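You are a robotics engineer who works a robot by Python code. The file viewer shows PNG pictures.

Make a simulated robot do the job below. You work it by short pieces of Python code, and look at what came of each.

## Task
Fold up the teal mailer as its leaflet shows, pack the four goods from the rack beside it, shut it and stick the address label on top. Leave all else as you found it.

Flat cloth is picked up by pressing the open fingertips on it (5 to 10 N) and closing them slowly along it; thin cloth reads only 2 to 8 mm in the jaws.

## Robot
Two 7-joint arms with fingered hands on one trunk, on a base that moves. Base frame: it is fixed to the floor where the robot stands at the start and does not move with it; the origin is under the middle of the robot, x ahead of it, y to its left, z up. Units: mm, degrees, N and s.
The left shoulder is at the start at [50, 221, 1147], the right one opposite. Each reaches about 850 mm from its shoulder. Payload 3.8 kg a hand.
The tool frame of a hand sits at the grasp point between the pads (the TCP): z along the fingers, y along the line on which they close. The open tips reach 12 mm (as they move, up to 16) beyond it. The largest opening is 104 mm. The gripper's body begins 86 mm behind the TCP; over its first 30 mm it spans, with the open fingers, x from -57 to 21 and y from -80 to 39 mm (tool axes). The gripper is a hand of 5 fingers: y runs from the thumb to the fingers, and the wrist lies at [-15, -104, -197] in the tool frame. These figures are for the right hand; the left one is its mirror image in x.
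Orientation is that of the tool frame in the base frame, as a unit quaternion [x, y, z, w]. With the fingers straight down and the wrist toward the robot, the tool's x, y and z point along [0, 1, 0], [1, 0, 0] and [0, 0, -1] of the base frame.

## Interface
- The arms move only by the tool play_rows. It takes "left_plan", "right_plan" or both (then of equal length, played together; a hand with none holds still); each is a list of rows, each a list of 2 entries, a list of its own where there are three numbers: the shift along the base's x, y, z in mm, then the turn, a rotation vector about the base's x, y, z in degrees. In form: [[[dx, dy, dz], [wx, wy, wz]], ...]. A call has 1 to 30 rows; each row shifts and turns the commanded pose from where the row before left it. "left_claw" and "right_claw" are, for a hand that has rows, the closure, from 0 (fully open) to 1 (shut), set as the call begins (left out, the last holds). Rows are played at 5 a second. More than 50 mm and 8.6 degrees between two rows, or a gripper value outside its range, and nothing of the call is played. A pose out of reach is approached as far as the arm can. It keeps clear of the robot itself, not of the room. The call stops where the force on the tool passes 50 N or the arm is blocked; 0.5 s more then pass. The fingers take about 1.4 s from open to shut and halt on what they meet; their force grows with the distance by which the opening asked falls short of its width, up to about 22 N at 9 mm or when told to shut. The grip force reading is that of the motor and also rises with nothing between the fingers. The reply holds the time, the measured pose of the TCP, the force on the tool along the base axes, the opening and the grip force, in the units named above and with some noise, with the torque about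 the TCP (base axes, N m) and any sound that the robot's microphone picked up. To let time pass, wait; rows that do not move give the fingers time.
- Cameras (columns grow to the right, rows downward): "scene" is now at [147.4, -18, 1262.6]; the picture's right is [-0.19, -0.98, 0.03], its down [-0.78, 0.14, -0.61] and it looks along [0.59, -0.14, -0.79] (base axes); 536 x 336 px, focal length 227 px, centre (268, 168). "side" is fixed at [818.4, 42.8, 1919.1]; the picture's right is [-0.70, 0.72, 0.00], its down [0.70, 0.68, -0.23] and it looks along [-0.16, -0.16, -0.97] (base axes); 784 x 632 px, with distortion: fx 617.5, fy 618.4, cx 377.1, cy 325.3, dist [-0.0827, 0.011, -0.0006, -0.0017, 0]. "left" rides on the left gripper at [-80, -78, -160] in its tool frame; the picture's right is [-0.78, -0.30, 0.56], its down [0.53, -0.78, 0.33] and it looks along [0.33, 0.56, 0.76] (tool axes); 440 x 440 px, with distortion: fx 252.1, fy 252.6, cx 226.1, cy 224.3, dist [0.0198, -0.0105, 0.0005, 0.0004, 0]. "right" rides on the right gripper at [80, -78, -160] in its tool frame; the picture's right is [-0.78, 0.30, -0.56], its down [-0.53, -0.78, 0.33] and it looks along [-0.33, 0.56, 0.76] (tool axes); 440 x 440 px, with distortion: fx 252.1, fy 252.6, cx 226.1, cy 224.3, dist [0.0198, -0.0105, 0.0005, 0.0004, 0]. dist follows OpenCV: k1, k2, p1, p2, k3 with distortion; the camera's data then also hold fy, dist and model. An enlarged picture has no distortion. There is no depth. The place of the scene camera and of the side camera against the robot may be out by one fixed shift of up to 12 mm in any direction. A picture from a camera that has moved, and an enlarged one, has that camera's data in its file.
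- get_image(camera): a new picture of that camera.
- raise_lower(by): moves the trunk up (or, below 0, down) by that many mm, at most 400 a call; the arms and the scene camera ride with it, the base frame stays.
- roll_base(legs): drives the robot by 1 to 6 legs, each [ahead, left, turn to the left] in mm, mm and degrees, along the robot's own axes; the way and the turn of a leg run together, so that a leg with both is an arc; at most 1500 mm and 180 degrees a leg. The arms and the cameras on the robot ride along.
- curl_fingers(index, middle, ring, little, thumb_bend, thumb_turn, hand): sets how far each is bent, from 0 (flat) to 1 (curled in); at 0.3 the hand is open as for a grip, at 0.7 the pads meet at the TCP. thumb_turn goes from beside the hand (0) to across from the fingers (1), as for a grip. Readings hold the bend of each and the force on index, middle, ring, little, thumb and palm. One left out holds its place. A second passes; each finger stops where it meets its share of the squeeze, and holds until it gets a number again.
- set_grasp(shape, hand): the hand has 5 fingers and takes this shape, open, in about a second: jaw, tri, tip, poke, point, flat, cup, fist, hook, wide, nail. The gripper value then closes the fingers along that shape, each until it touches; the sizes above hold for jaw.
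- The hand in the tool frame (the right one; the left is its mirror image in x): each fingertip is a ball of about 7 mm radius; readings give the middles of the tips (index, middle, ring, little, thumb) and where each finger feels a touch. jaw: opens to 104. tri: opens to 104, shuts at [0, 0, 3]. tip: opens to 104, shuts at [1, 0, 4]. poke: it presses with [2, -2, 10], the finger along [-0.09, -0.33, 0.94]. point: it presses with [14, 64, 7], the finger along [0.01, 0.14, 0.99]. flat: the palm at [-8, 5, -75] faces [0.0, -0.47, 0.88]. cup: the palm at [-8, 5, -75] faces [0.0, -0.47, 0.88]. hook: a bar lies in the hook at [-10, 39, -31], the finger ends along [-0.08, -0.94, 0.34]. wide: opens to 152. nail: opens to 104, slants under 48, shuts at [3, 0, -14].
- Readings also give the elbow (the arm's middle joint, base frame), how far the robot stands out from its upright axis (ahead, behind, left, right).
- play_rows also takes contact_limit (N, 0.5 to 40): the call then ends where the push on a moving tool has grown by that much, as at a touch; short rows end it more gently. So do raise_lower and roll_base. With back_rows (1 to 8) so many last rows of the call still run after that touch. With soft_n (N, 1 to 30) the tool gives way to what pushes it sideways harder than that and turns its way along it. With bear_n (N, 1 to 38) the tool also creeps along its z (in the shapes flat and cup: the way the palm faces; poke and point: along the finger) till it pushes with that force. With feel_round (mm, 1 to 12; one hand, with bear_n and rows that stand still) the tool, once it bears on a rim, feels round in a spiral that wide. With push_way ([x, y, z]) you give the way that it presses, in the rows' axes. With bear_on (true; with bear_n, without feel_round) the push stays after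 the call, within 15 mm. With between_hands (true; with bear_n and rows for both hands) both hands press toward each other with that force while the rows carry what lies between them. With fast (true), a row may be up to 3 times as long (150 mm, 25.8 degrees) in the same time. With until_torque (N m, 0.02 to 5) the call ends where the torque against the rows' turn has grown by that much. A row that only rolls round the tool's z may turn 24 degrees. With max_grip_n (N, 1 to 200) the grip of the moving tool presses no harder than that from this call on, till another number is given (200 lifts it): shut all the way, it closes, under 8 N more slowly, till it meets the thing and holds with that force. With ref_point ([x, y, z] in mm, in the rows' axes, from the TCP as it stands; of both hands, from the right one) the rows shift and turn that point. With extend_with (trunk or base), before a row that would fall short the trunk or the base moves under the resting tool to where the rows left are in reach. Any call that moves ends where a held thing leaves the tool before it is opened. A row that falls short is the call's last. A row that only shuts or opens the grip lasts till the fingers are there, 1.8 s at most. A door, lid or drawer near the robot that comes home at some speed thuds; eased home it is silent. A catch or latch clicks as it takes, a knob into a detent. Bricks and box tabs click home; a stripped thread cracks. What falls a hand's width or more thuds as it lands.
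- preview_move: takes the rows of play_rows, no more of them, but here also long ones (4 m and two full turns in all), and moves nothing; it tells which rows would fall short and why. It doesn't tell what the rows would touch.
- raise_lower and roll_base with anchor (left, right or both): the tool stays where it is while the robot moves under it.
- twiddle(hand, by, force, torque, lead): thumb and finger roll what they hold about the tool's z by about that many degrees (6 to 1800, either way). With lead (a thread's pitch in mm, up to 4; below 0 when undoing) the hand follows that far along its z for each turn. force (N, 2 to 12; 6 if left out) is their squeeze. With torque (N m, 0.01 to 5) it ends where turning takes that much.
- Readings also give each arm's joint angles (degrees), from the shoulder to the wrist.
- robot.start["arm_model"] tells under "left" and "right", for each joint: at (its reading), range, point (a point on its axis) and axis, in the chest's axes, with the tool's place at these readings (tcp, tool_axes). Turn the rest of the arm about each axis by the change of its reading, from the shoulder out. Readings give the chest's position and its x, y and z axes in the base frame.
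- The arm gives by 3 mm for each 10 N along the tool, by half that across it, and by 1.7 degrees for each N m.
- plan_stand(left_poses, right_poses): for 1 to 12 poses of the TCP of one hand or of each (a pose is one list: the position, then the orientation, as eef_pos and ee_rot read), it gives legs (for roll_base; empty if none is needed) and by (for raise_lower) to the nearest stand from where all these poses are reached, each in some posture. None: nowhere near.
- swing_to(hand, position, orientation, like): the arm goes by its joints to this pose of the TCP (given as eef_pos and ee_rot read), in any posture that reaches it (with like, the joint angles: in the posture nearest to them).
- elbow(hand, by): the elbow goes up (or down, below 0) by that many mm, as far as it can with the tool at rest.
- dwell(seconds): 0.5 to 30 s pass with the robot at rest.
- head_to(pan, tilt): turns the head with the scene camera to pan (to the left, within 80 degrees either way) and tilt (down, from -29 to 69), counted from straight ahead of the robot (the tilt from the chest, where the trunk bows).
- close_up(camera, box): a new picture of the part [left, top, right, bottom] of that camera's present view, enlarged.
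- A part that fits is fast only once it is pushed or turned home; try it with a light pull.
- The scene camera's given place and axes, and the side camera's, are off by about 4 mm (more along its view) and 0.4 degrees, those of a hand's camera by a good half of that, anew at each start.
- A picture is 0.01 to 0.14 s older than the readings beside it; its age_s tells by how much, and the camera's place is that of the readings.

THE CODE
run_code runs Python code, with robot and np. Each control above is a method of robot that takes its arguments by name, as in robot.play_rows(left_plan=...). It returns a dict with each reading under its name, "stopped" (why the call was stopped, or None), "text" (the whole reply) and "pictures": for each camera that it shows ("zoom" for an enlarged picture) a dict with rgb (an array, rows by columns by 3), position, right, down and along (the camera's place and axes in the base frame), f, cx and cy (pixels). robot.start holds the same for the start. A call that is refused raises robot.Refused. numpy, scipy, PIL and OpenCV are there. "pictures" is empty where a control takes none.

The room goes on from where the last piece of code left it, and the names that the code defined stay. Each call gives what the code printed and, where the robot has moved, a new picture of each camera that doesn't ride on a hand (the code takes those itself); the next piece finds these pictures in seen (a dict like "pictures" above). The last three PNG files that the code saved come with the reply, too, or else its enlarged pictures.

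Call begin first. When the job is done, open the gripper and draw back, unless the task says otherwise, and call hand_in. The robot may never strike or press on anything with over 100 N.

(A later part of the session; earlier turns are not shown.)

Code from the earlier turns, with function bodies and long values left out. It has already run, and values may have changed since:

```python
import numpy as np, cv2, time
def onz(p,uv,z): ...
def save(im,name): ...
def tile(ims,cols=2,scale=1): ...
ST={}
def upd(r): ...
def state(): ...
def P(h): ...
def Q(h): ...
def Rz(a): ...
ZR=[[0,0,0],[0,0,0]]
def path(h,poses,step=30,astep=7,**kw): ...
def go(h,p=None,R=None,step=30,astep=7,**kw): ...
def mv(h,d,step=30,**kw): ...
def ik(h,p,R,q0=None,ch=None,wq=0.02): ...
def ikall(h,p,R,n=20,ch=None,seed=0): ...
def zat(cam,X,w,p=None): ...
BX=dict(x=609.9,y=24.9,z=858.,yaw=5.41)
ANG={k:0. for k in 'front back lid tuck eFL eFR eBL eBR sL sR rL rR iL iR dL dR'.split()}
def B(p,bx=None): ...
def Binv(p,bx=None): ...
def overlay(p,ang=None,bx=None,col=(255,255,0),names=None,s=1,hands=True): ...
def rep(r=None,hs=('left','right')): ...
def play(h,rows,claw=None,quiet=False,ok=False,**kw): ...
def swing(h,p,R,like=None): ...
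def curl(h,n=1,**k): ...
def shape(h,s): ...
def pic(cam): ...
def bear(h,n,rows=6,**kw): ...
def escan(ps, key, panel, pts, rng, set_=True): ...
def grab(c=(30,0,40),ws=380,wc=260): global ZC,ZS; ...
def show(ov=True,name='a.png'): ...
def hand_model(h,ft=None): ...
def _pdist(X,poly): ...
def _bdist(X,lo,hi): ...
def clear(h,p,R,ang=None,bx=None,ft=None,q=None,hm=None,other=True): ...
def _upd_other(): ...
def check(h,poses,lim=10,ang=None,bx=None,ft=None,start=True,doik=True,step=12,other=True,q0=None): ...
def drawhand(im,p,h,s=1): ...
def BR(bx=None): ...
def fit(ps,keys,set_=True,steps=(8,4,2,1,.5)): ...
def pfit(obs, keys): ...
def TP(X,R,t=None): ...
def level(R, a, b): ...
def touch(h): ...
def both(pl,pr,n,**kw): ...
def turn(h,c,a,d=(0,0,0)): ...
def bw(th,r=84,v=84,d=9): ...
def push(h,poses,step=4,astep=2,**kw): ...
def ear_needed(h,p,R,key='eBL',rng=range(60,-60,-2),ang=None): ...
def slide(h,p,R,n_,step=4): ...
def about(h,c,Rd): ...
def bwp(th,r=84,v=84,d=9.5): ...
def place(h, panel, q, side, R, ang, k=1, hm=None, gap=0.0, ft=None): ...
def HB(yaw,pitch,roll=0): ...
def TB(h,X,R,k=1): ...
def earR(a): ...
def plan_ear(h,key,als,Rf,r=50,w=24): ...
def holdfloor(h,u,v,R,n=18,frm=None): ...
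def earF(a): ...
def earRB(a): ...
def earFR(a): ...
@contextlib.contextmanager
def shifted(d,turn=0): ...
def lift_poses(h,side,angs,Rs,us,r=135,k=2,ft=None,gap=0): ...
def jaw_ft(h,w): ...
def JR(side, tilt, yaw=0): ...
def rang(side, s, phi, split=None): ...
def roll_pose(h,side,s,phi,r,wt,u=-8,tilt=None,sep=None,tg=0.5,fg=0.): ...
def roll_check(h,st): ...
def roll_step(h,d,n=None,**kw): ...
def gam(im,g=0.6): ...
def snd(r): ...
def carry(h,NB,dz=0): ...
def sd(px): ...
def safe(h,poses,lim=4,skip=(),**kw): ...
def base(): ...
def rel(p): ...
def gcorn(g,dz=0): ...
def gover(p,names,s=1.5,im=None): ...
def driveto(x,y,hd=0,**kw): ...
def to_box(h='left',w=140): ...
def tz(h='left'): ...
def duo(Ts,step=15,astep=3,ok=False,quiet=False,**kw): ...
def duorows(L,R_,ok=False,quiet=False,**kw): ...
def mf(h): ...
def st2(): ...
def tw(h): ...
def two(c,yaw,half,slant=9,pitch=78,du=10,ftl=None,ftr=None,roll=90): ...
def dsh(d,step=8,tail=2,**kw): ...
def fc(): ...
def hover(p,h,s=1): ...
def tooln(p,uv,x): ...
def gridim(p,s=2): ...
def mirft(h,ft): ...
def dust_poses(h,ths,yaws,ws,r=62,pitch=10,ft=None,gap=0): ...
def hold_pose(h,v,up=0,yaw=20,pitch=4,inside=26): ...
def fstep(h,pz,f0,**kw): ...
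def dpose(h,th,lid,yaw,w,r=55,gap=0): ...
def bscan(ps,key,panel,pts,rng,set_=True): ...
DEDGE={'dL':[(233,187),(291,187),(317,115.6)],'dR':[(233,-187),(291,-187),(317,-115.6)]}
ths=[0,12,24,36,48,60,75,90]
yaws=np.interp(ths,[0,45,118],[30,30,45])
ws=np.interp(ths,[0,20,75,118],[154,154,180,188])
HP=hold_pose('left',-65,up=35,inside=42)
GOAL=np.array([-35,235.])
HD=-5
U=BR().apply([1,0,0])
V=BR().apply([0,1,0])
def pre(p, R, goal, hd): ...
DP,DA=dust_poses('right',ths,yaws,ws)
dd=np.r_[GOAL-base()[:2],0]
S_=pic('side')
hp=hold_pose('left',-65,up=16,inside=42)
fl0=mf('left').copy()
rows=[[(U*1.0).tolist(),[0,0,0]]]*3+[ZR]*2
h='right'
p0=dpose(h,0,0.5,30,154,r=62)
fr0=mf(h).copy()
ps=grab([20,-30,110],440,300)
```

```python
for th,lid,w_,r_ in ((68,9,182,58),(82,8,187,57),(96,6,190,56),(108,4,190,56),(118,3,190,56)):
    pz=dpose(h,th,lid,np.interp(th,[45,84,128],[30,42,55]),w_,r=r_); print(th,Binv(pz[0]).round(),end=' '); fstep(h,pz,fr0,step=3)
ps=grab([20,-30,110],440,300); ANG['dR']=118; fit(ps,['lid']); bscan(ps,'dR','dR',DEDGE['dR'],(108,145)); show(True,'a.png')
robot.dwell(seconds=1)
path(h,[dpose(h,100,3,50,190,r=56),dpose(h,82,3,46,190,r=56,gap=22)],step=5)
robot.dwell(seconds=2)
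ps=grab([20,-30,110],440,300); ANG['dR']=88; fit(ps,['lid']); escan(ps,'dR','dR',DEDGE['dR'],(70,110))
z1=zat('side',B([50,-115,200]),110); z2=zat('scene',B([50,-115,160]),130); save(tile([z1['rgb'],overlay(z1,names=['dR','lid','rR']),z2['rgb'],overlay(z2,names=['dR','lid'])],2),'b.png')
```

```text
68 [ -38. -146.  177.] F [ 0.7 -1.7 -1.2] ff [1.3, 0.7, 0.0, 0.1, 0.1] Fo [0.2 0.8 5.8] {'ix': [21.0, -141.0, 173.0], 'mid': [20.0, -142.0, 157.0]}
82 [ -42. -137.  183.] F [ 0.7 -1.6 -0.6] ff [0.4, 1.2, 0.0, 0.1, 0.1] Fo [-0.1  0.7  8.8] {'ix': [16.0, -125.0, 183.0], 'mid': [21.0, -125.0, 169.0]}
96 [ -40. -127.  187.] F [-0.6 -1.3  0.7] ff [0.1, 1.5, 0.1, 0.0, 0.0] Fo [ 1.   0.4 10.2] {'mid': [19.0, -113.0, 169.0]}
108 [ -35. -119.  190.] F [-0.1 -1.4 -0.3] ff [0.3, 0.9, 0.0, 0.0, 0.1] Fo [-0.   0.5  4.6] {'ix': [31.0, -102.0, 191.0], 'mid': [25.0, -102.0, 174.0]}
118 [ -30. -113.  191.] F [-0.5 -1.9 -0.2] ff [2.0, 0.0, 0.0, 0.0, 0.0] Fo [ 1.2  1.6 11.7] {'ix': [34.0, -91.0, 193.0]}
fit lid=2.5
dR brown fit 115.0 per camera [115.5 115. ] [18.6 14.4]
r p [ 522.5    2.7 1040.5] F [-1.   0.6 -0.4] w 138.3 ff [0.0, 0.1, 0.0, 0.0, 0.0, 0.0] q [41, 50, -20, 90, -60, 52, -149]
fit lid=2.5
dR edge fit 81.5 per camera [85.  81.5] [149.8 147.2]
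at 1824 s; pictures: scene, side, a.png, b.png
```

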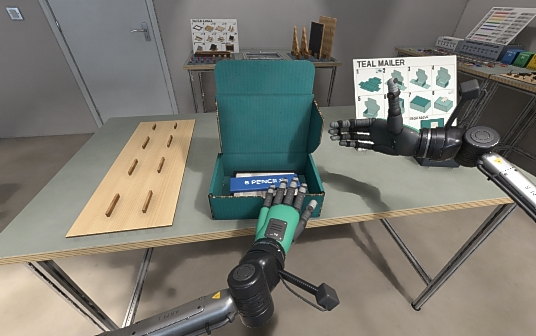

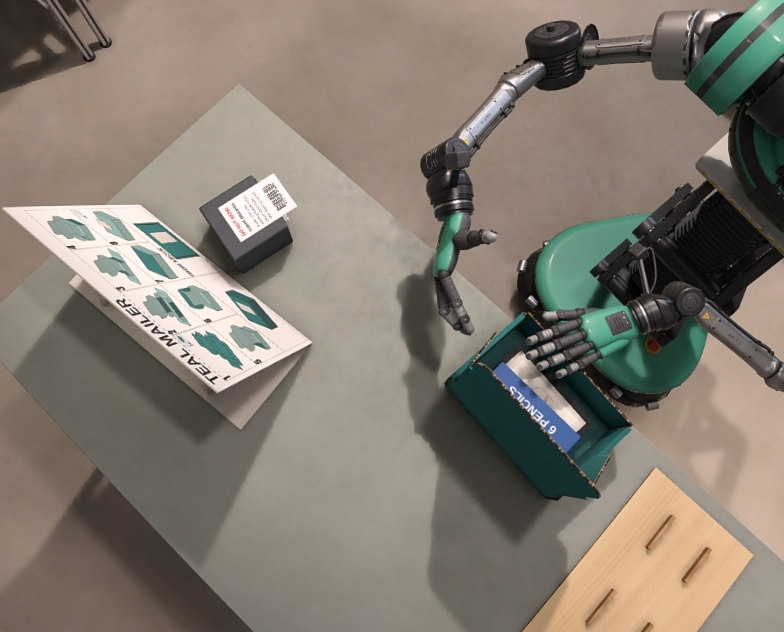

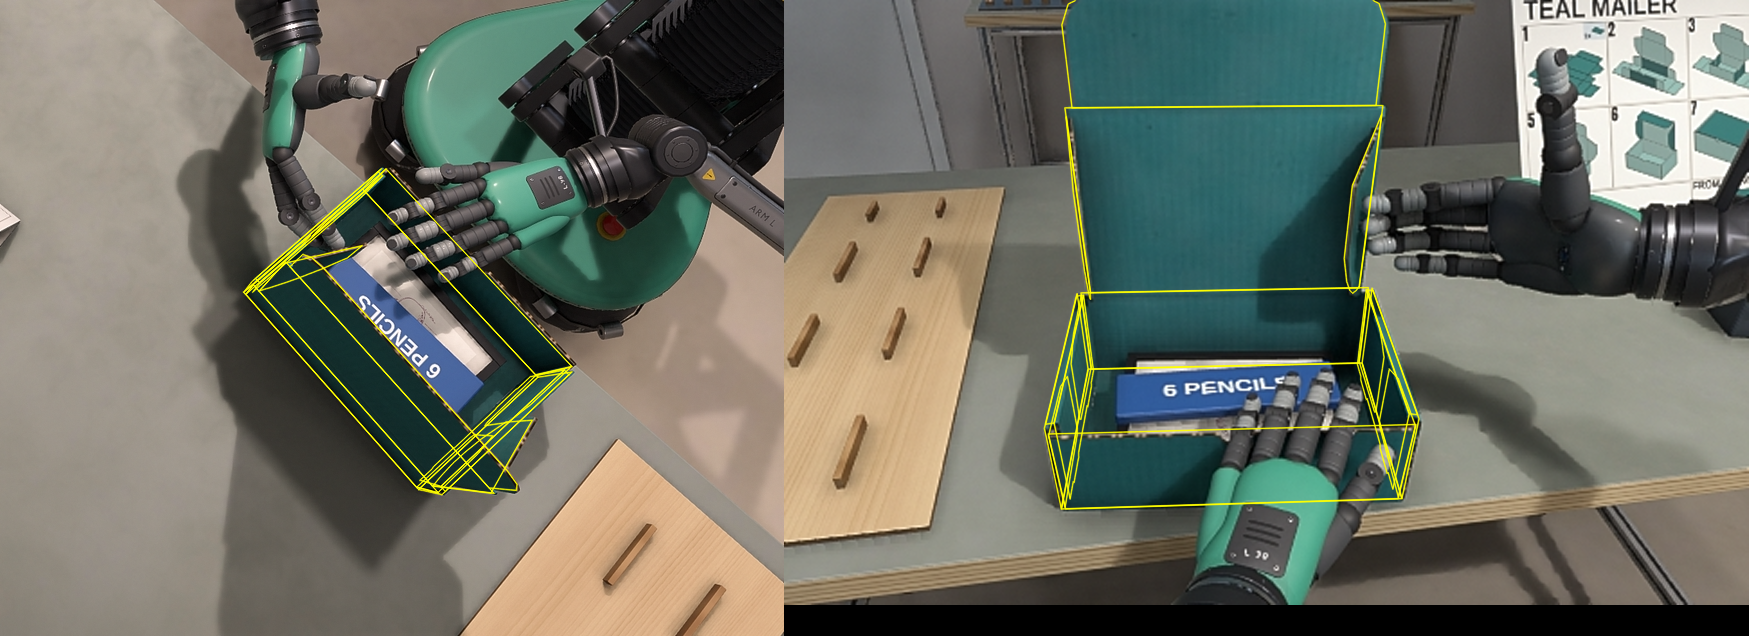

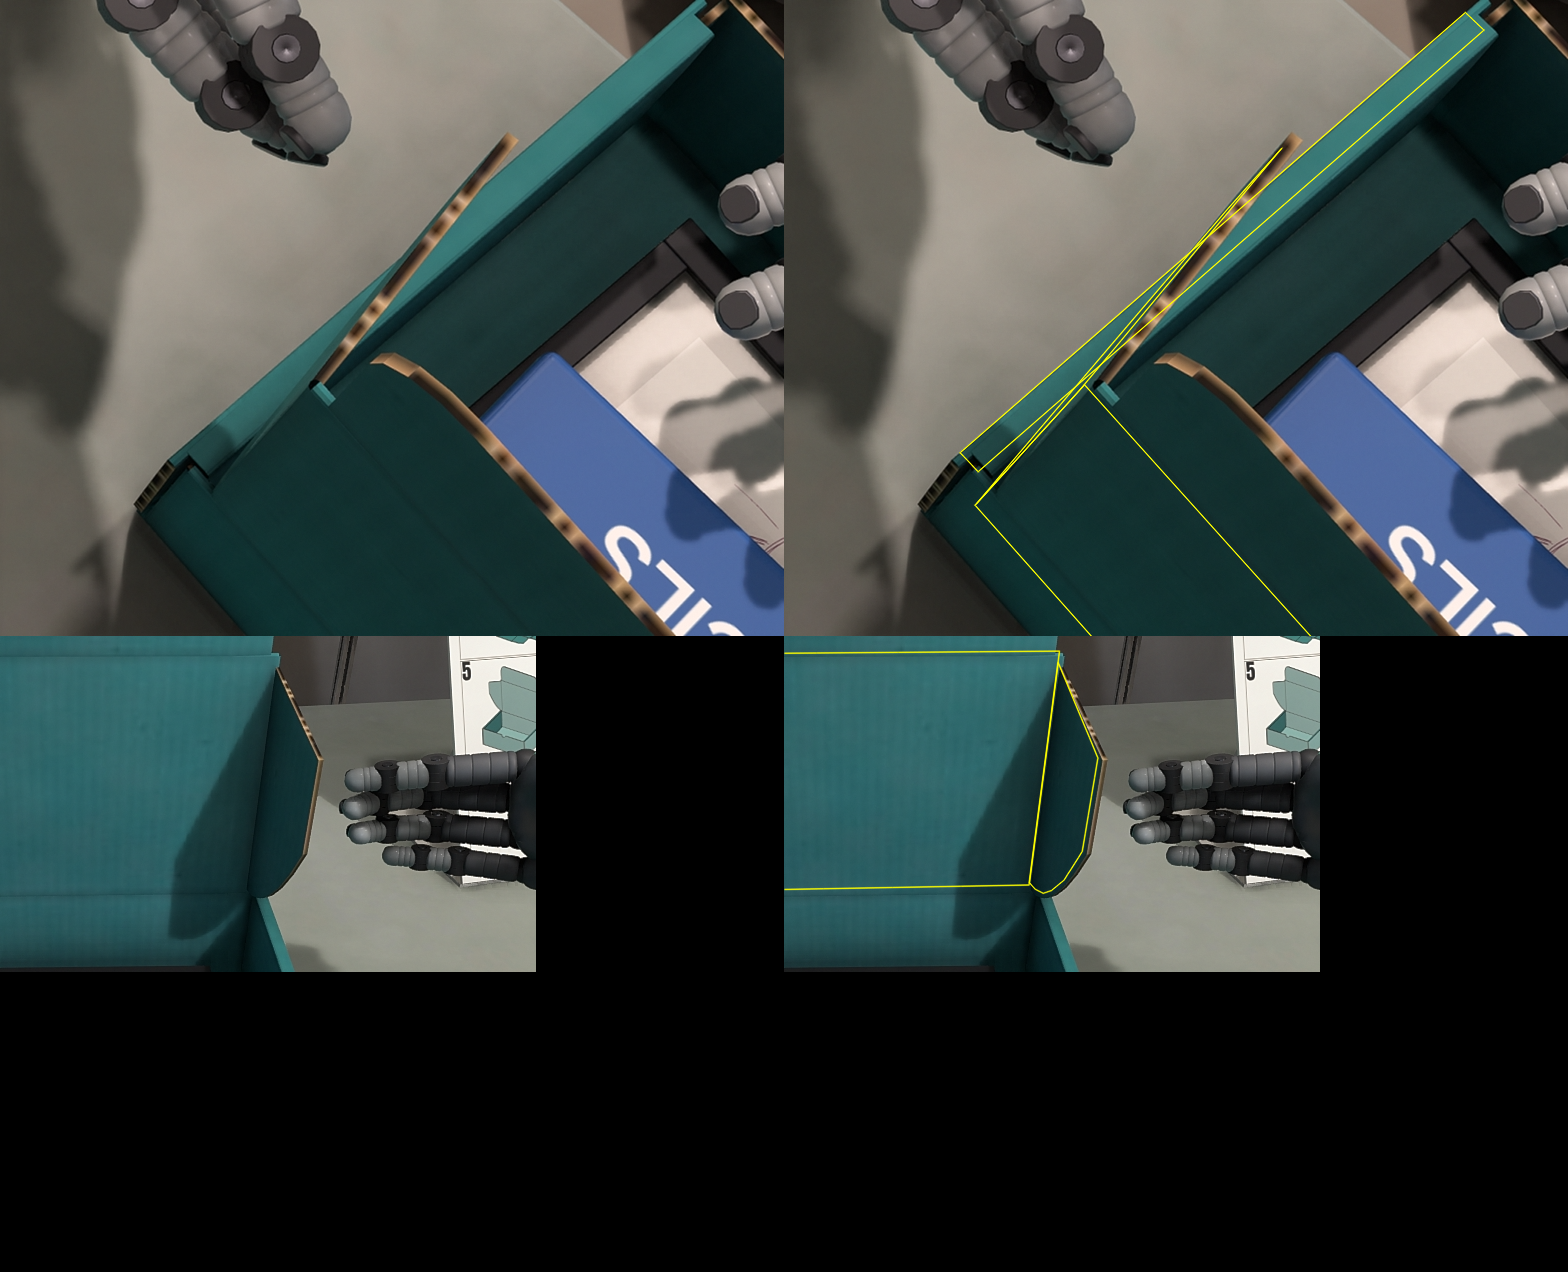

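```python
for th,lid,w_,r_ in ((84,3,190,56),(104,4,190,56),(118,3,190,56),(125.5,2.5,190,56)):
    pz=dpose(h,th,lid,np.interp(th,[45,84,128],[30,44,55]),w_,r=r_); print(th,Binv(pz[0]).round(),end=' '); fstep(h,pz,fr0,step=4)
ps=grab([20,-30,110],440,300); ANG['dR']=122; fit(ps,['lid']); bscan(ps,'dR','dR',DEDGE['dR'],(108,145))
robot.dwell(seconds=1)
path(h,[dpose(h,104,3,50,190,r=56),dpose(h,85,3,46,190,r=56,gap=25)],step=5)
robot.dwell(seconds=2)
ps=grab([20,-30,110],440,300); ANG['dR']=88; fit(ps,['lid']); escan(ps,'dR','dR',DEDGE['dR'],(70,110)); show(False,'a.png')
z1=zat('side',B([50,-115,200]),110); z2=zat('scene',B([50,-115,160]),130); save(tile([z1['rgb'],overlay(z1,names=['dR','lid','rR']),z2['rgb'],overlay(z2,names=['dR','lid'])],2),'b.png')
```

```text
84 [ -32. -138.  190.] F [-0.2 -0.2 -0.2] ff [0.1, 0.0, 0.1, 0.0, 0.0] Fo [0.6 0.6 9.4] {'ix': [34.0, -126.0, 190.0]}
104 [ -35. -123.  189.] F [-0.4 -0.8 -0.2] ff [0.0, 0.8, 0.0, 0.0, 0.0] Fo [-0.1  0.3 12.8] {'mid': [23.0, -104.0, 174.0]}
118 [ -29. -113.  190.] F [-0.6 -1.2 -0.2] ff [1.4, 0.0, 0.0, 0.1, 0.0] Fo [0.2 0.7 4. ] {'ix': [34.0, -93.0, 192.0]}
125.5 [ -25. -107.  191.] F [-0.4 -2.   0.1] ff [1.7, 0.0, 0.0, 0.0, 0.1] Fo [0.7 1.4 9.7] {'ix': [38.0, -86.0, 190.0]}
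fit lid=2.5
dR brown fit 123.5 per camera [118.  123.5] [22.6  8.2]
r p [ 521.5    1.4 1042.7] F [-0.5  0.3  0.1] w 138.2 ff [0.0, 0.0, 0.0, 0.0, 0.1, 0.1] q [42, 51, -20, 90, -61, 53, -148]
fit lid=2.0
dR edge fit 92.0 per camera [92. 92.] [148.9 148.9]
at 1837 s; pictures: scene, side, a.png, b.png
```

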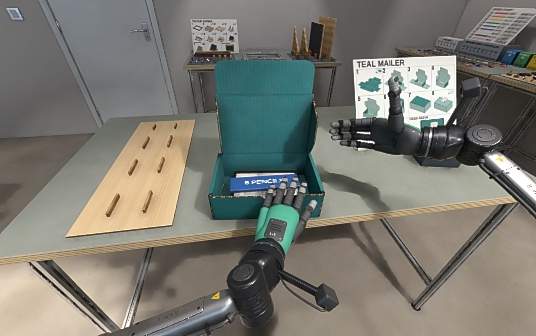

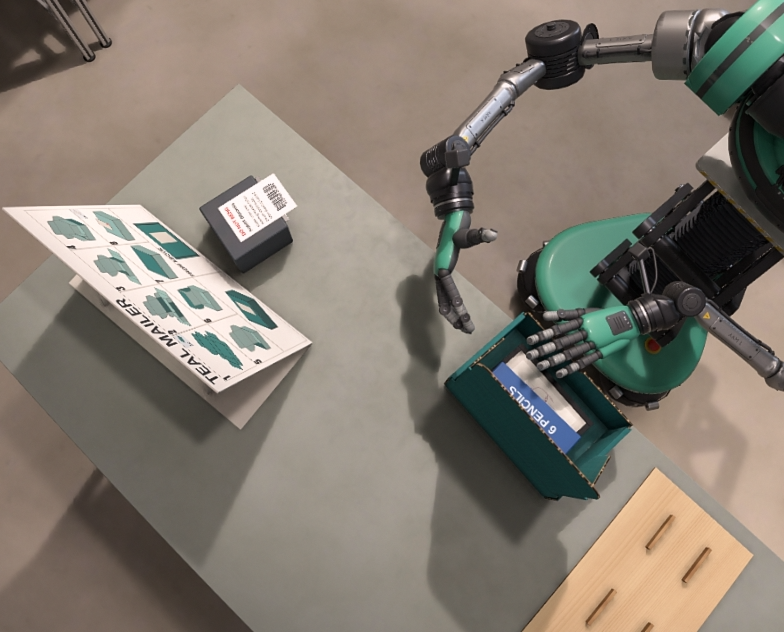

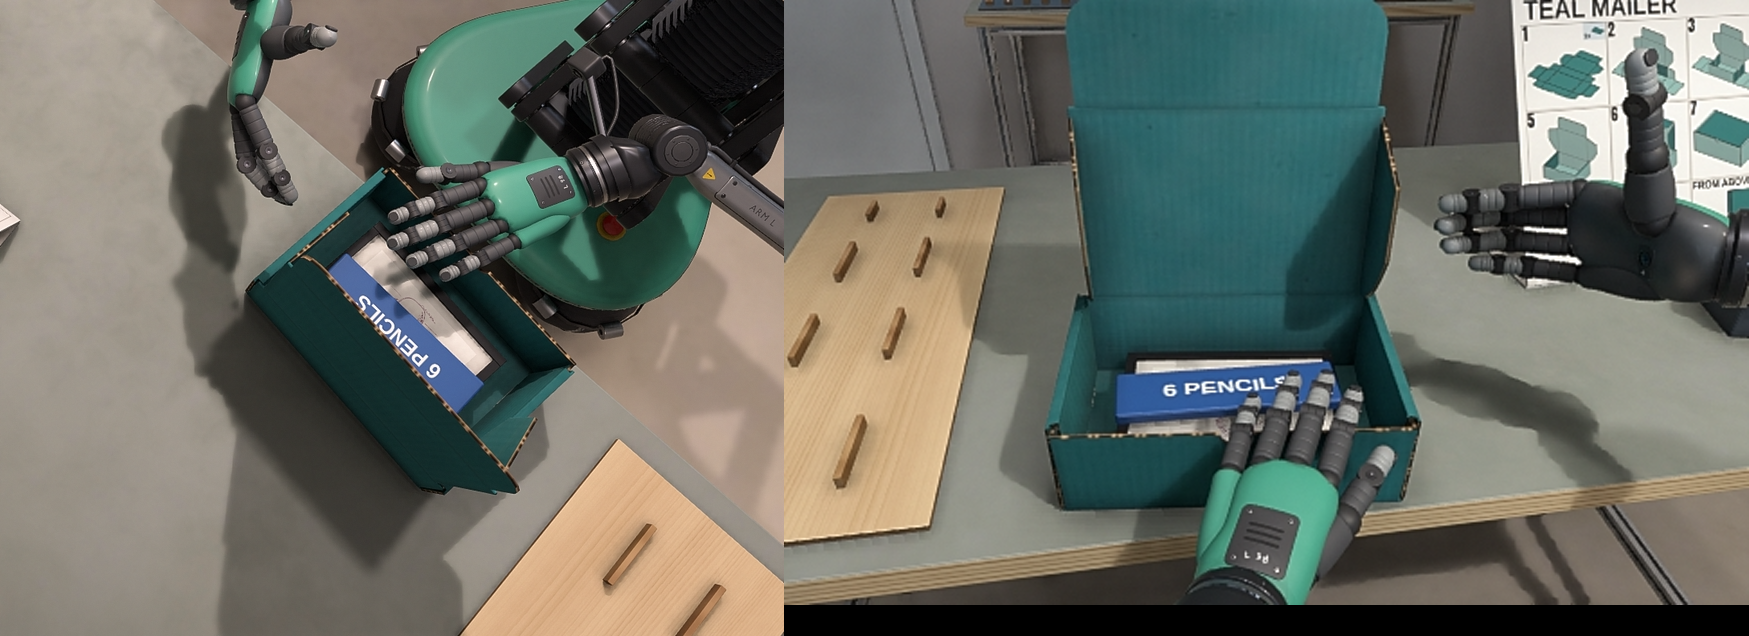

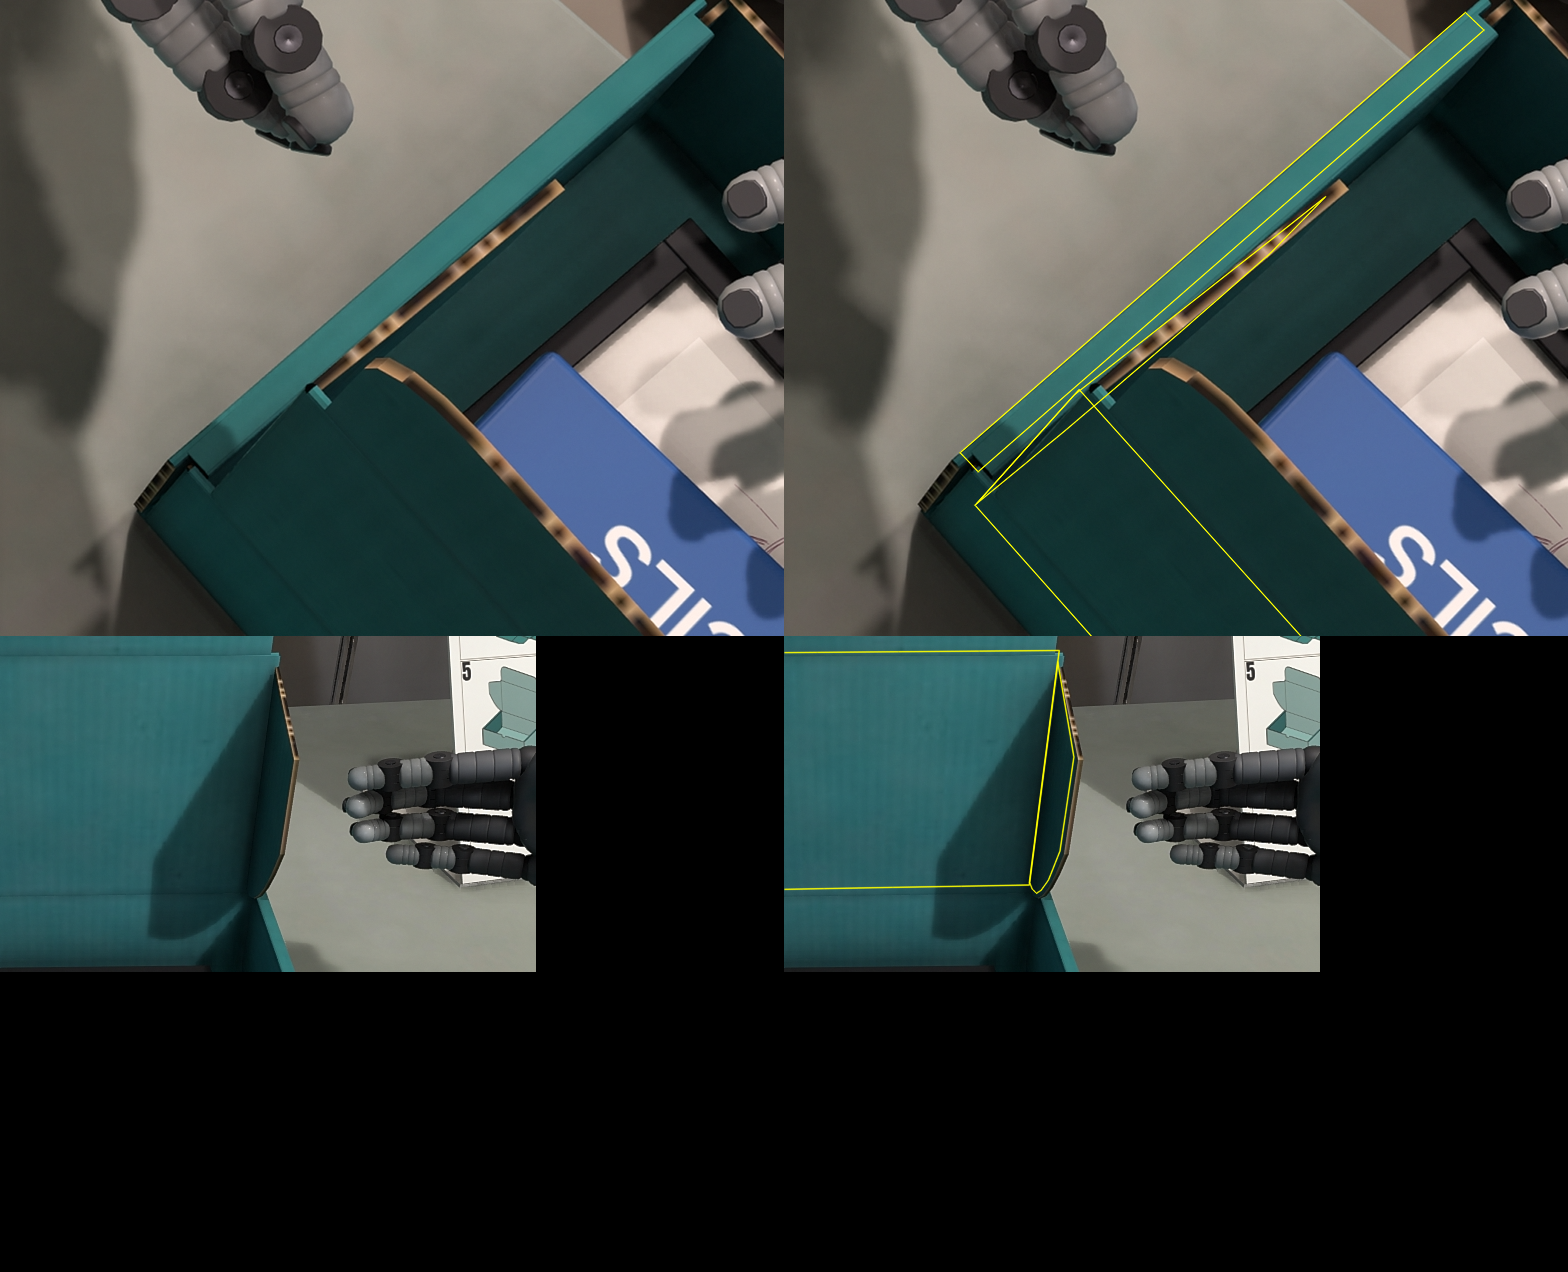

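```python
ANG['dR']=90
mv('left',[0,0,40],step=8,quiet=True)
mv('right',-V*30-U*20,step=15,quiet=True)
b=base(); driveto(-240,b[1]-5,-5)
zs=zat('side',B([20,0,140]),300); zc=zat('scene',B([20,0,150]),190)
s=2
save(np.ascontiguousarray(cv2.resize(zs['rgb'],None,fx=s,fy=s,interpolation=cv2.INTER_CUBIC)),'a.png')
save(overlay(zs,s=s),'b.png')
save(tile([cv2.resize(zc['rgb'],None,fx=1.8,fy=1.8,interpolation=cv2.INTER_CUBIC),overlay(zc,s=1.8)],2),'c.png')
```

```text
base [-239.4  233.6   -5. ]
at 1842 s; pictures: scene, side, a.png, b.png, c.png
```

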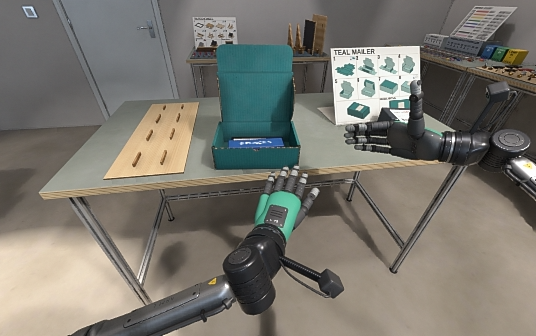

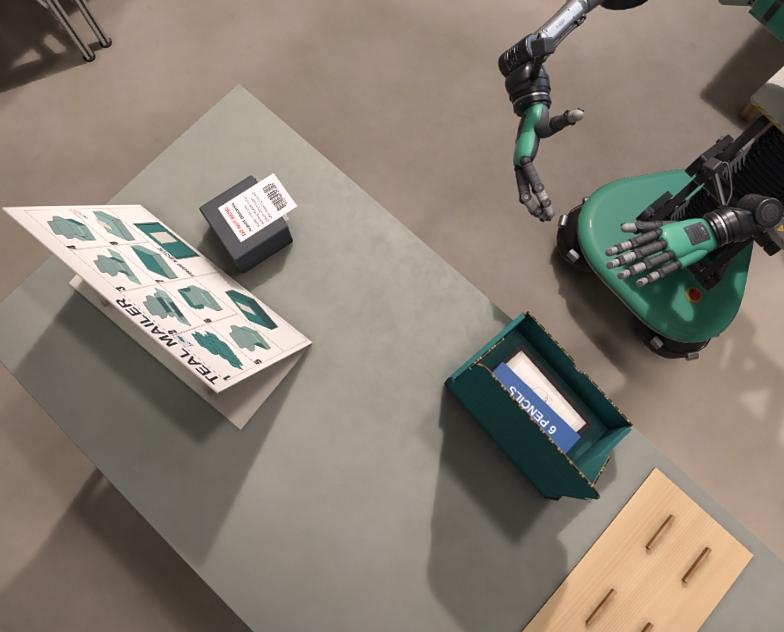

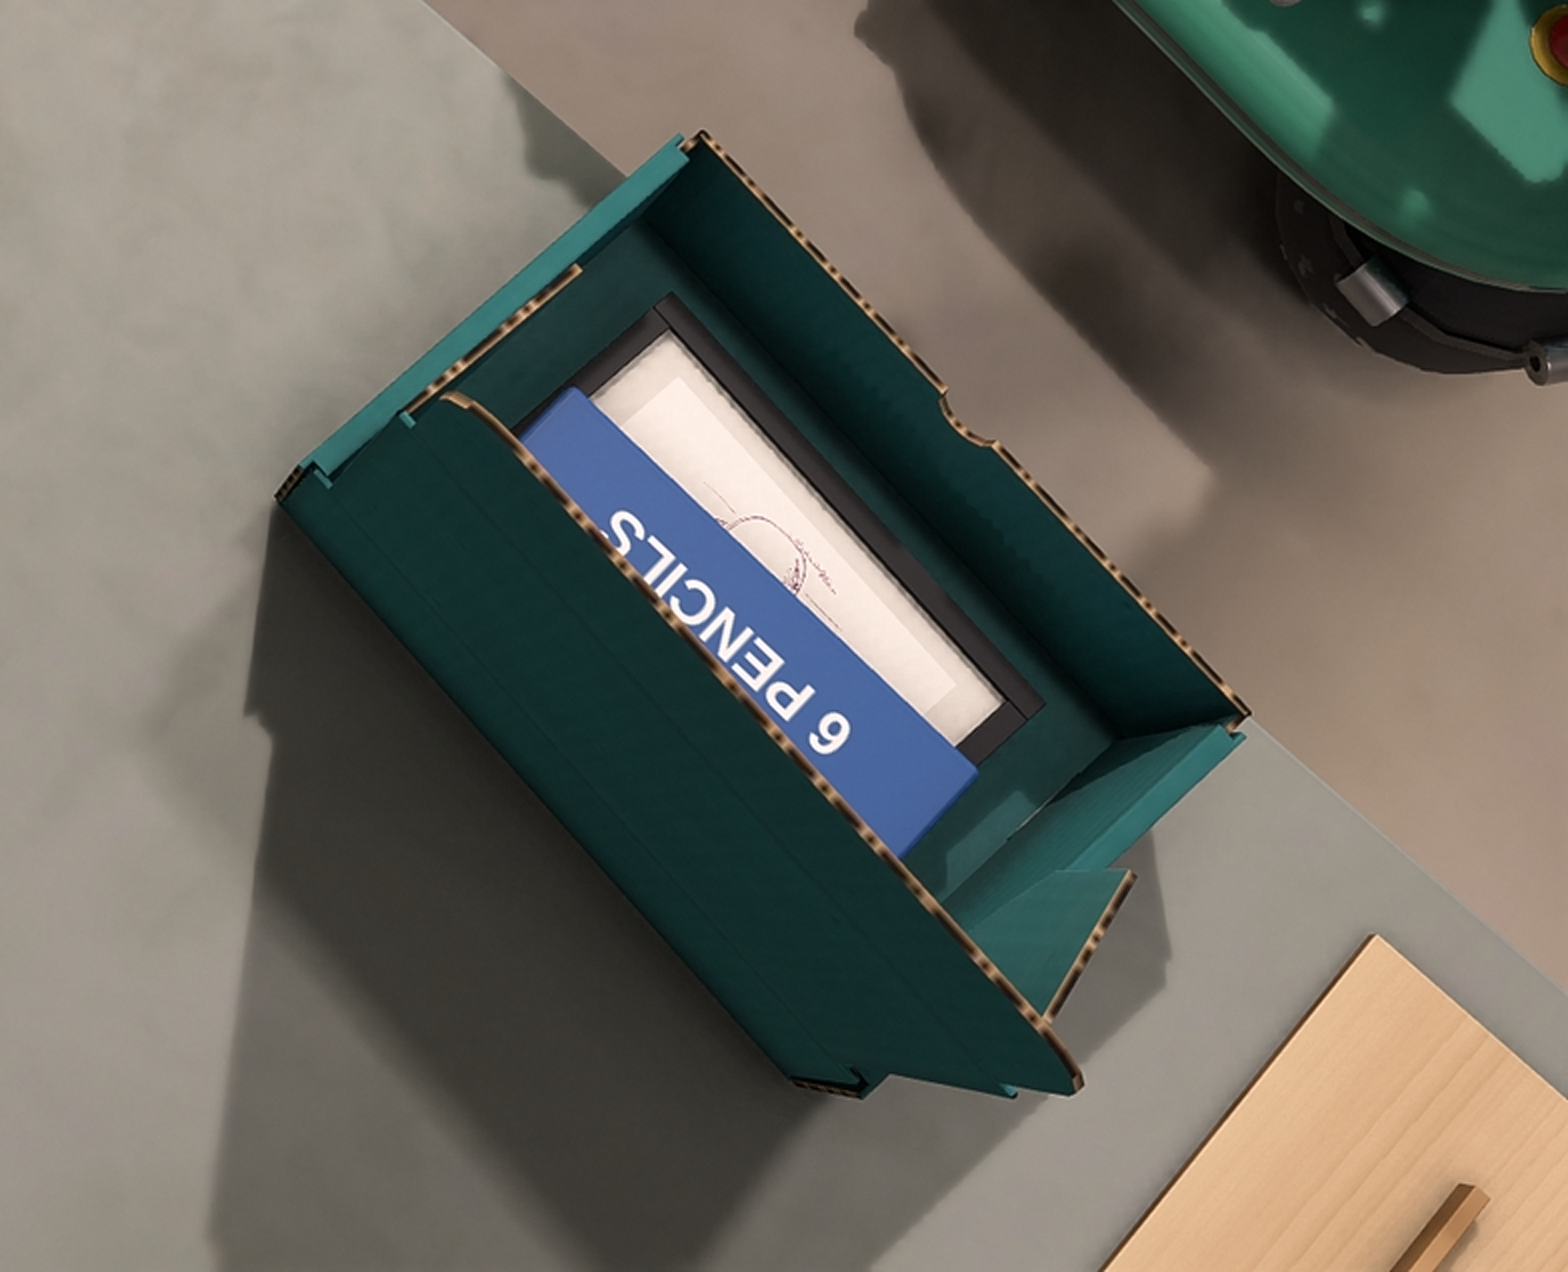

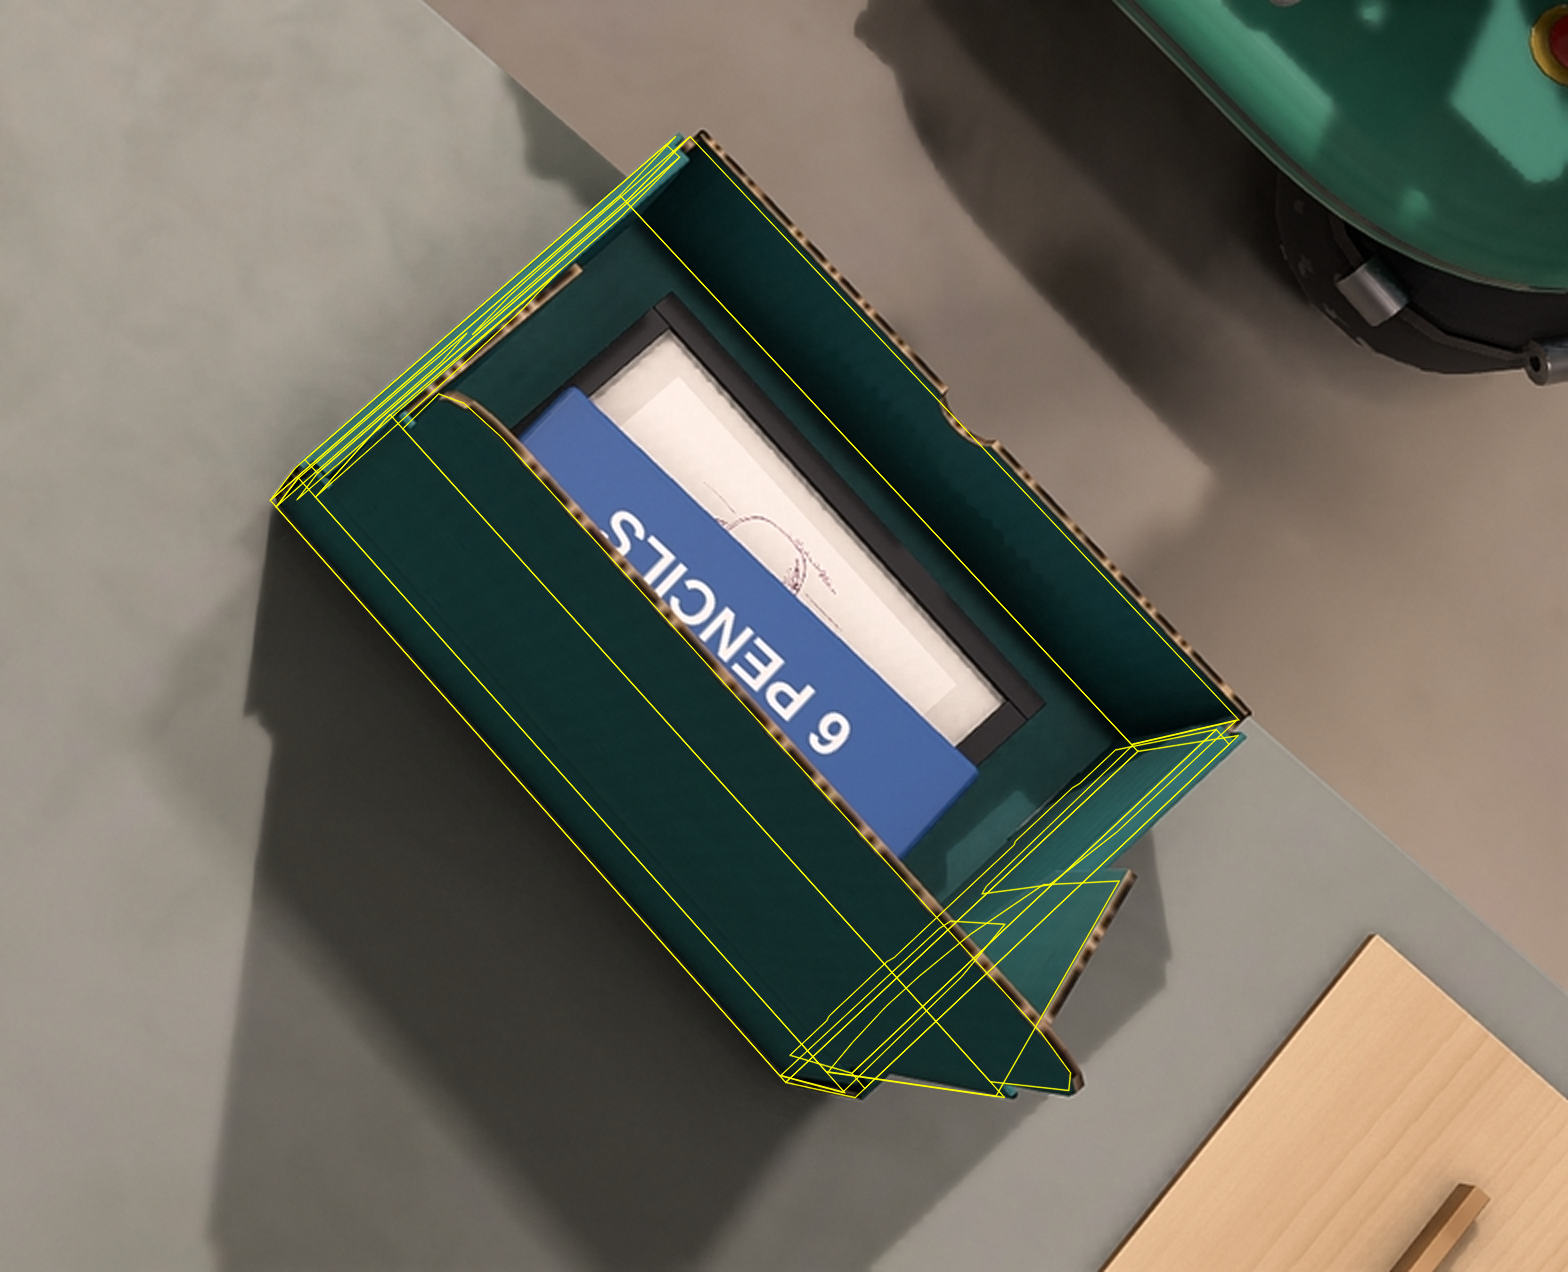

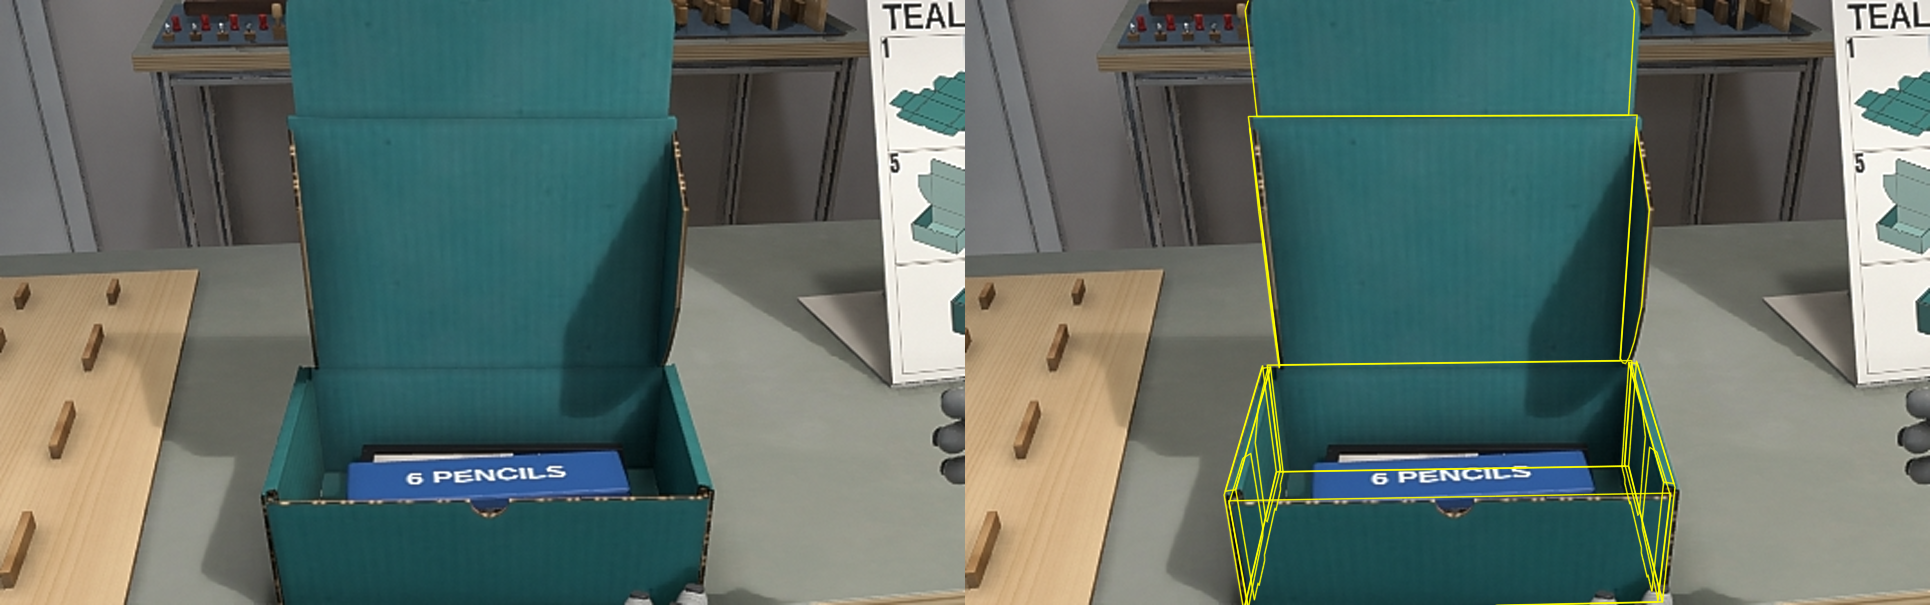

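```python
BX.update(x=563.6,y=161.6); ANG.update(back=89.,lid=0.8,tuck=0,front=86.5)
escan([zs],'lid','tuck',[(398,-92),(398,92)],(-3,5))
shape('right','flat'); curl('right',n=2,index=.33,middle=.33,ring=.33,little=.33); ftR=np.array(ST['right_fingertips']); print(ftR)
ftL=np.array(ST['left_fingertips'])
def A_(**k): a=dict(ANG); a.update(k); return a
RS=HB(-15,-8,0)
SP=place('left','lid',(302,0),1,RS,A_(lid=8),k=1)
print('support',SP[0],{k:(round(v[0]),v[1]) for k,v in clear('left',*SP,A_(lid=8,tuck=95),other=False).items() if v[0]<25})
def tpose(th,lid,pitch,r=62,gap=0,yaw=10): return place('right','tuck',(323.5+r,0),-1,HB(yaw,pitch,0),A_(lid=lid,tuck=th),k=1,gap=gap)
S,N=hand_model('left'); XL=np.c_[SP[0]+SP[1].apply(S[:,:3]),S[:,3]]; S2,N2=hand_model('right')
TP=[]
for th,lid,pt in ((0,0,25),(0,8,22),(30,8,18),(60,8,12),(80,8,8),(95,6,5)):
    p,R=tpose(th,lid,pt); TP.append((p,R)); X=p+R.apply(S2[:,:3]); D=np.linalg.norm(X[:,None]-XL[None,:,:3],axis=2)-XL[None,:,3]-S2[:,3:4]; i,j=np.unravel_index(D.argmin(),D.shape)
    print(th,Binv(p).round(),'hands',round(D.min()),N2[i],N[j],{k:(round(v[0]),v[1]) for k,v in clear('right',p,R,A_(lid=lid,tuck=th),other=False).items() if v[0]<15})
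for gx,dz in ((-20,100),(-60,100),(0,160)):
  with shifted([gx-base()[0],215-base()[1],dz]):
    print('base',gx,dz)
    for k in (0,-1):
        for m,q,pts in ikall('right',*TP[k],n=8)[:2]: print('  R',k,round(m),np.round(q).astype(int).tolist(),pts[3].round())
    q,e,a,pts=ik('left',*SP); print('  L',np.round(q).astype(int).tolist(),round(e),pts[3].round())
```

```text
lid edge fit 1.5 per camera [1.5] [148.5]
[[  6.7  55.5   3.8]
 [-10.3  55.2   3.5]
 [-28.4  55.6   0. ]
 [-45.9  48.4 -15.6]
 [ 39.9  55.5 -46.3]]
support [566.5 165.1 977.8] {'lid': (0, 'middle_tip'), 'tuck': (-8, 'index1')}
0 [ 47.   1. 291.] hands 79 index_tip middle2 {'tuck': (0, 'little_tip')}
0 [ 14.   1. 289.] hands 66 index_tip middle2 {'tuck': (0, 'little_tip')}
30 [-17.   1. 278.] hands 55 index_tip middle1 {'tuck': (0, 'index_tip')}
60 [-40.   1. 250.] hands 32 middle_tip index1 {'tuck': (0, 'index_tip')}
80 [-46.   2. 225.] hands 11 middle_tip index1 {'tuck': (0, 'index_tip')}
95 [-41.   2. 209.] hands -2 middle_tip index1 {'tuck': (0, 'middle_tip')}
base -20 100
  R 0 37 [124, 25, -110, 93, -118, 55, -107] [ 259. -128. 1347.]
  R 0 30 [75, 16, -50, 93, 27, -85, 42] [ 279.  -92. 1142.]
  R -1 22 [101, 35, -106, 122, 8, -75, 99] [ 256. -176. 1238.]
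  R -1 22 [31, 13, -40, 122, -16, -70, 37] [140. -66. 979.]
  L [42, 32, -63, 107, -36, -47, 80] 0 [ 220.  548. 1026.]
base -60 100
  R 0 40 [119, 21, -107, 82, -116, 53, -114] [ 235. -110. 1329.]
  R 0 32 [100, 22, -80, 82, -132, 67, -125] [ 248. -116. 1247.]
  R -1 30 [102, 33, -107, 114, 10, -69, 99] [ 223. -165. 1246.]
  R -1 30 [43, 18, -46, 114, -10, -69, 46] [ 144.  -96. 1015.]
  L [45, 29, -61, 99, -34, -42, 80] 0 [ 194.  534. 1031.]
base 0 160
  R 0 36 [75, 24, -61, 99, 28, -79, 53] [ 284. -128. 1199.]
  R 0 26 [127, 23, -121, 100, -125, 50, -93] [ 279. -123. 1414.]
  R -1 22 [70, 37, -88, 122, -9, -75, 86] [ 241. -182. 1180.]
  R -1 22 [24, 18, -45, 122, -23, -64, 45] [ 125.  -90. 1030.]
  L [39, 32, -68, 102, -48, -47, 91] 0 [ 226.  548. 1076.]
at 1845 s; pictures: scene, side
```

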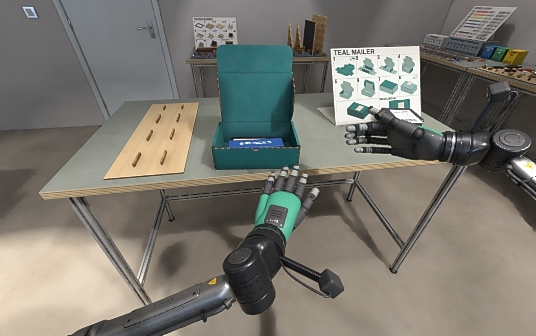

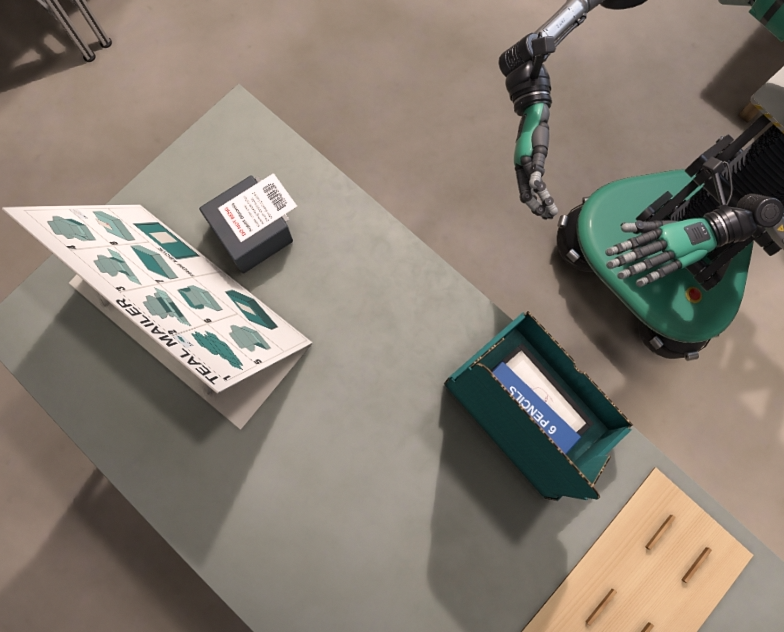

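```python
ANG['lid']=1.5
curl('right',n=2,little=0.12); ftR=np.array(ST['right_fingertips']); print(ftR[3])
GOAL=np.array([-45,215.]); HD=-5
r=upd(robot.raise_lower(by=100)); rep(r)
def tpose(th,lid,pitch,r=62,gap=0,yaw=3): return place('right','tuck',(323.5+r,0),-1,HB(yaw,pitch,0),A_(lid=lid,tuck=th),k=1,gap=gap)
T0=tpose(0,1.5,24,gap=10)
swing('right',*pre(T0[0]+[0,0,50],T0[1],GOAL,HD),like=[75,16,-50,90,27,-85,42])
pl=pre(SP[0]-25*U,SP[1],GOAL,HD)
check('left',[pl],lim=30)
go('left',*pl,step=25,astep=4)
dd=np.r_[GOAL-base()[:2],0]
for hh in ('left','right'): print(hh,check(hh,[(P(hh)+dd,Q(hh))],lim=50,doik=False,other=False))
```

```text
[-50.4  63.9 -23.9]
l p [252.4 118.  986.2] F [ 0.5 -0.5 -1. ] w 0.0 ff [0.0, 0.1, 0.1, 0.0, 0.1, 0.0] q [17, 9, -45, 113, -20, -52, 36]
r p [ 301.1  -31.1 1141.5] F [ 0.8 -0.1  1. ] w 45.3 ff [0.0, 0.0, 0.0, 0.1, 0.0, 0.0] q [35, 47, -15, 84, -63, 59, -151]
r p [ 418.3  184.3 1191.8] F [-0.9  1.1 -0.4] w 45.3 ff [0.1, 0.0, 0.0, 0.0, 0.0, 0.0] q [84, 10, -58, 74, 30, -81, 47]
0 [347. 186. 978.] q [17, 11, -34, 100, -30, -29, 45] err 0 marg 34 
l p [345.2 187.4 979.4] F [0.6 0.1 0.4] w 0.0 ff [0.1, 0.0, 0.0, 0.0, 0.1, 0.0] q [19, 14, -37, 101, -31, -31, 50]
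0 [540. 169. 979.]  dL:little2 43 lid:middle_tip 43 tuck:middle_tip 47
left 42.60580899011757
0 [ 611.  165. 1193.]  tuck:index_tip 30
right 30.19673900470203
at 1856 s; pictures: scene, side
```

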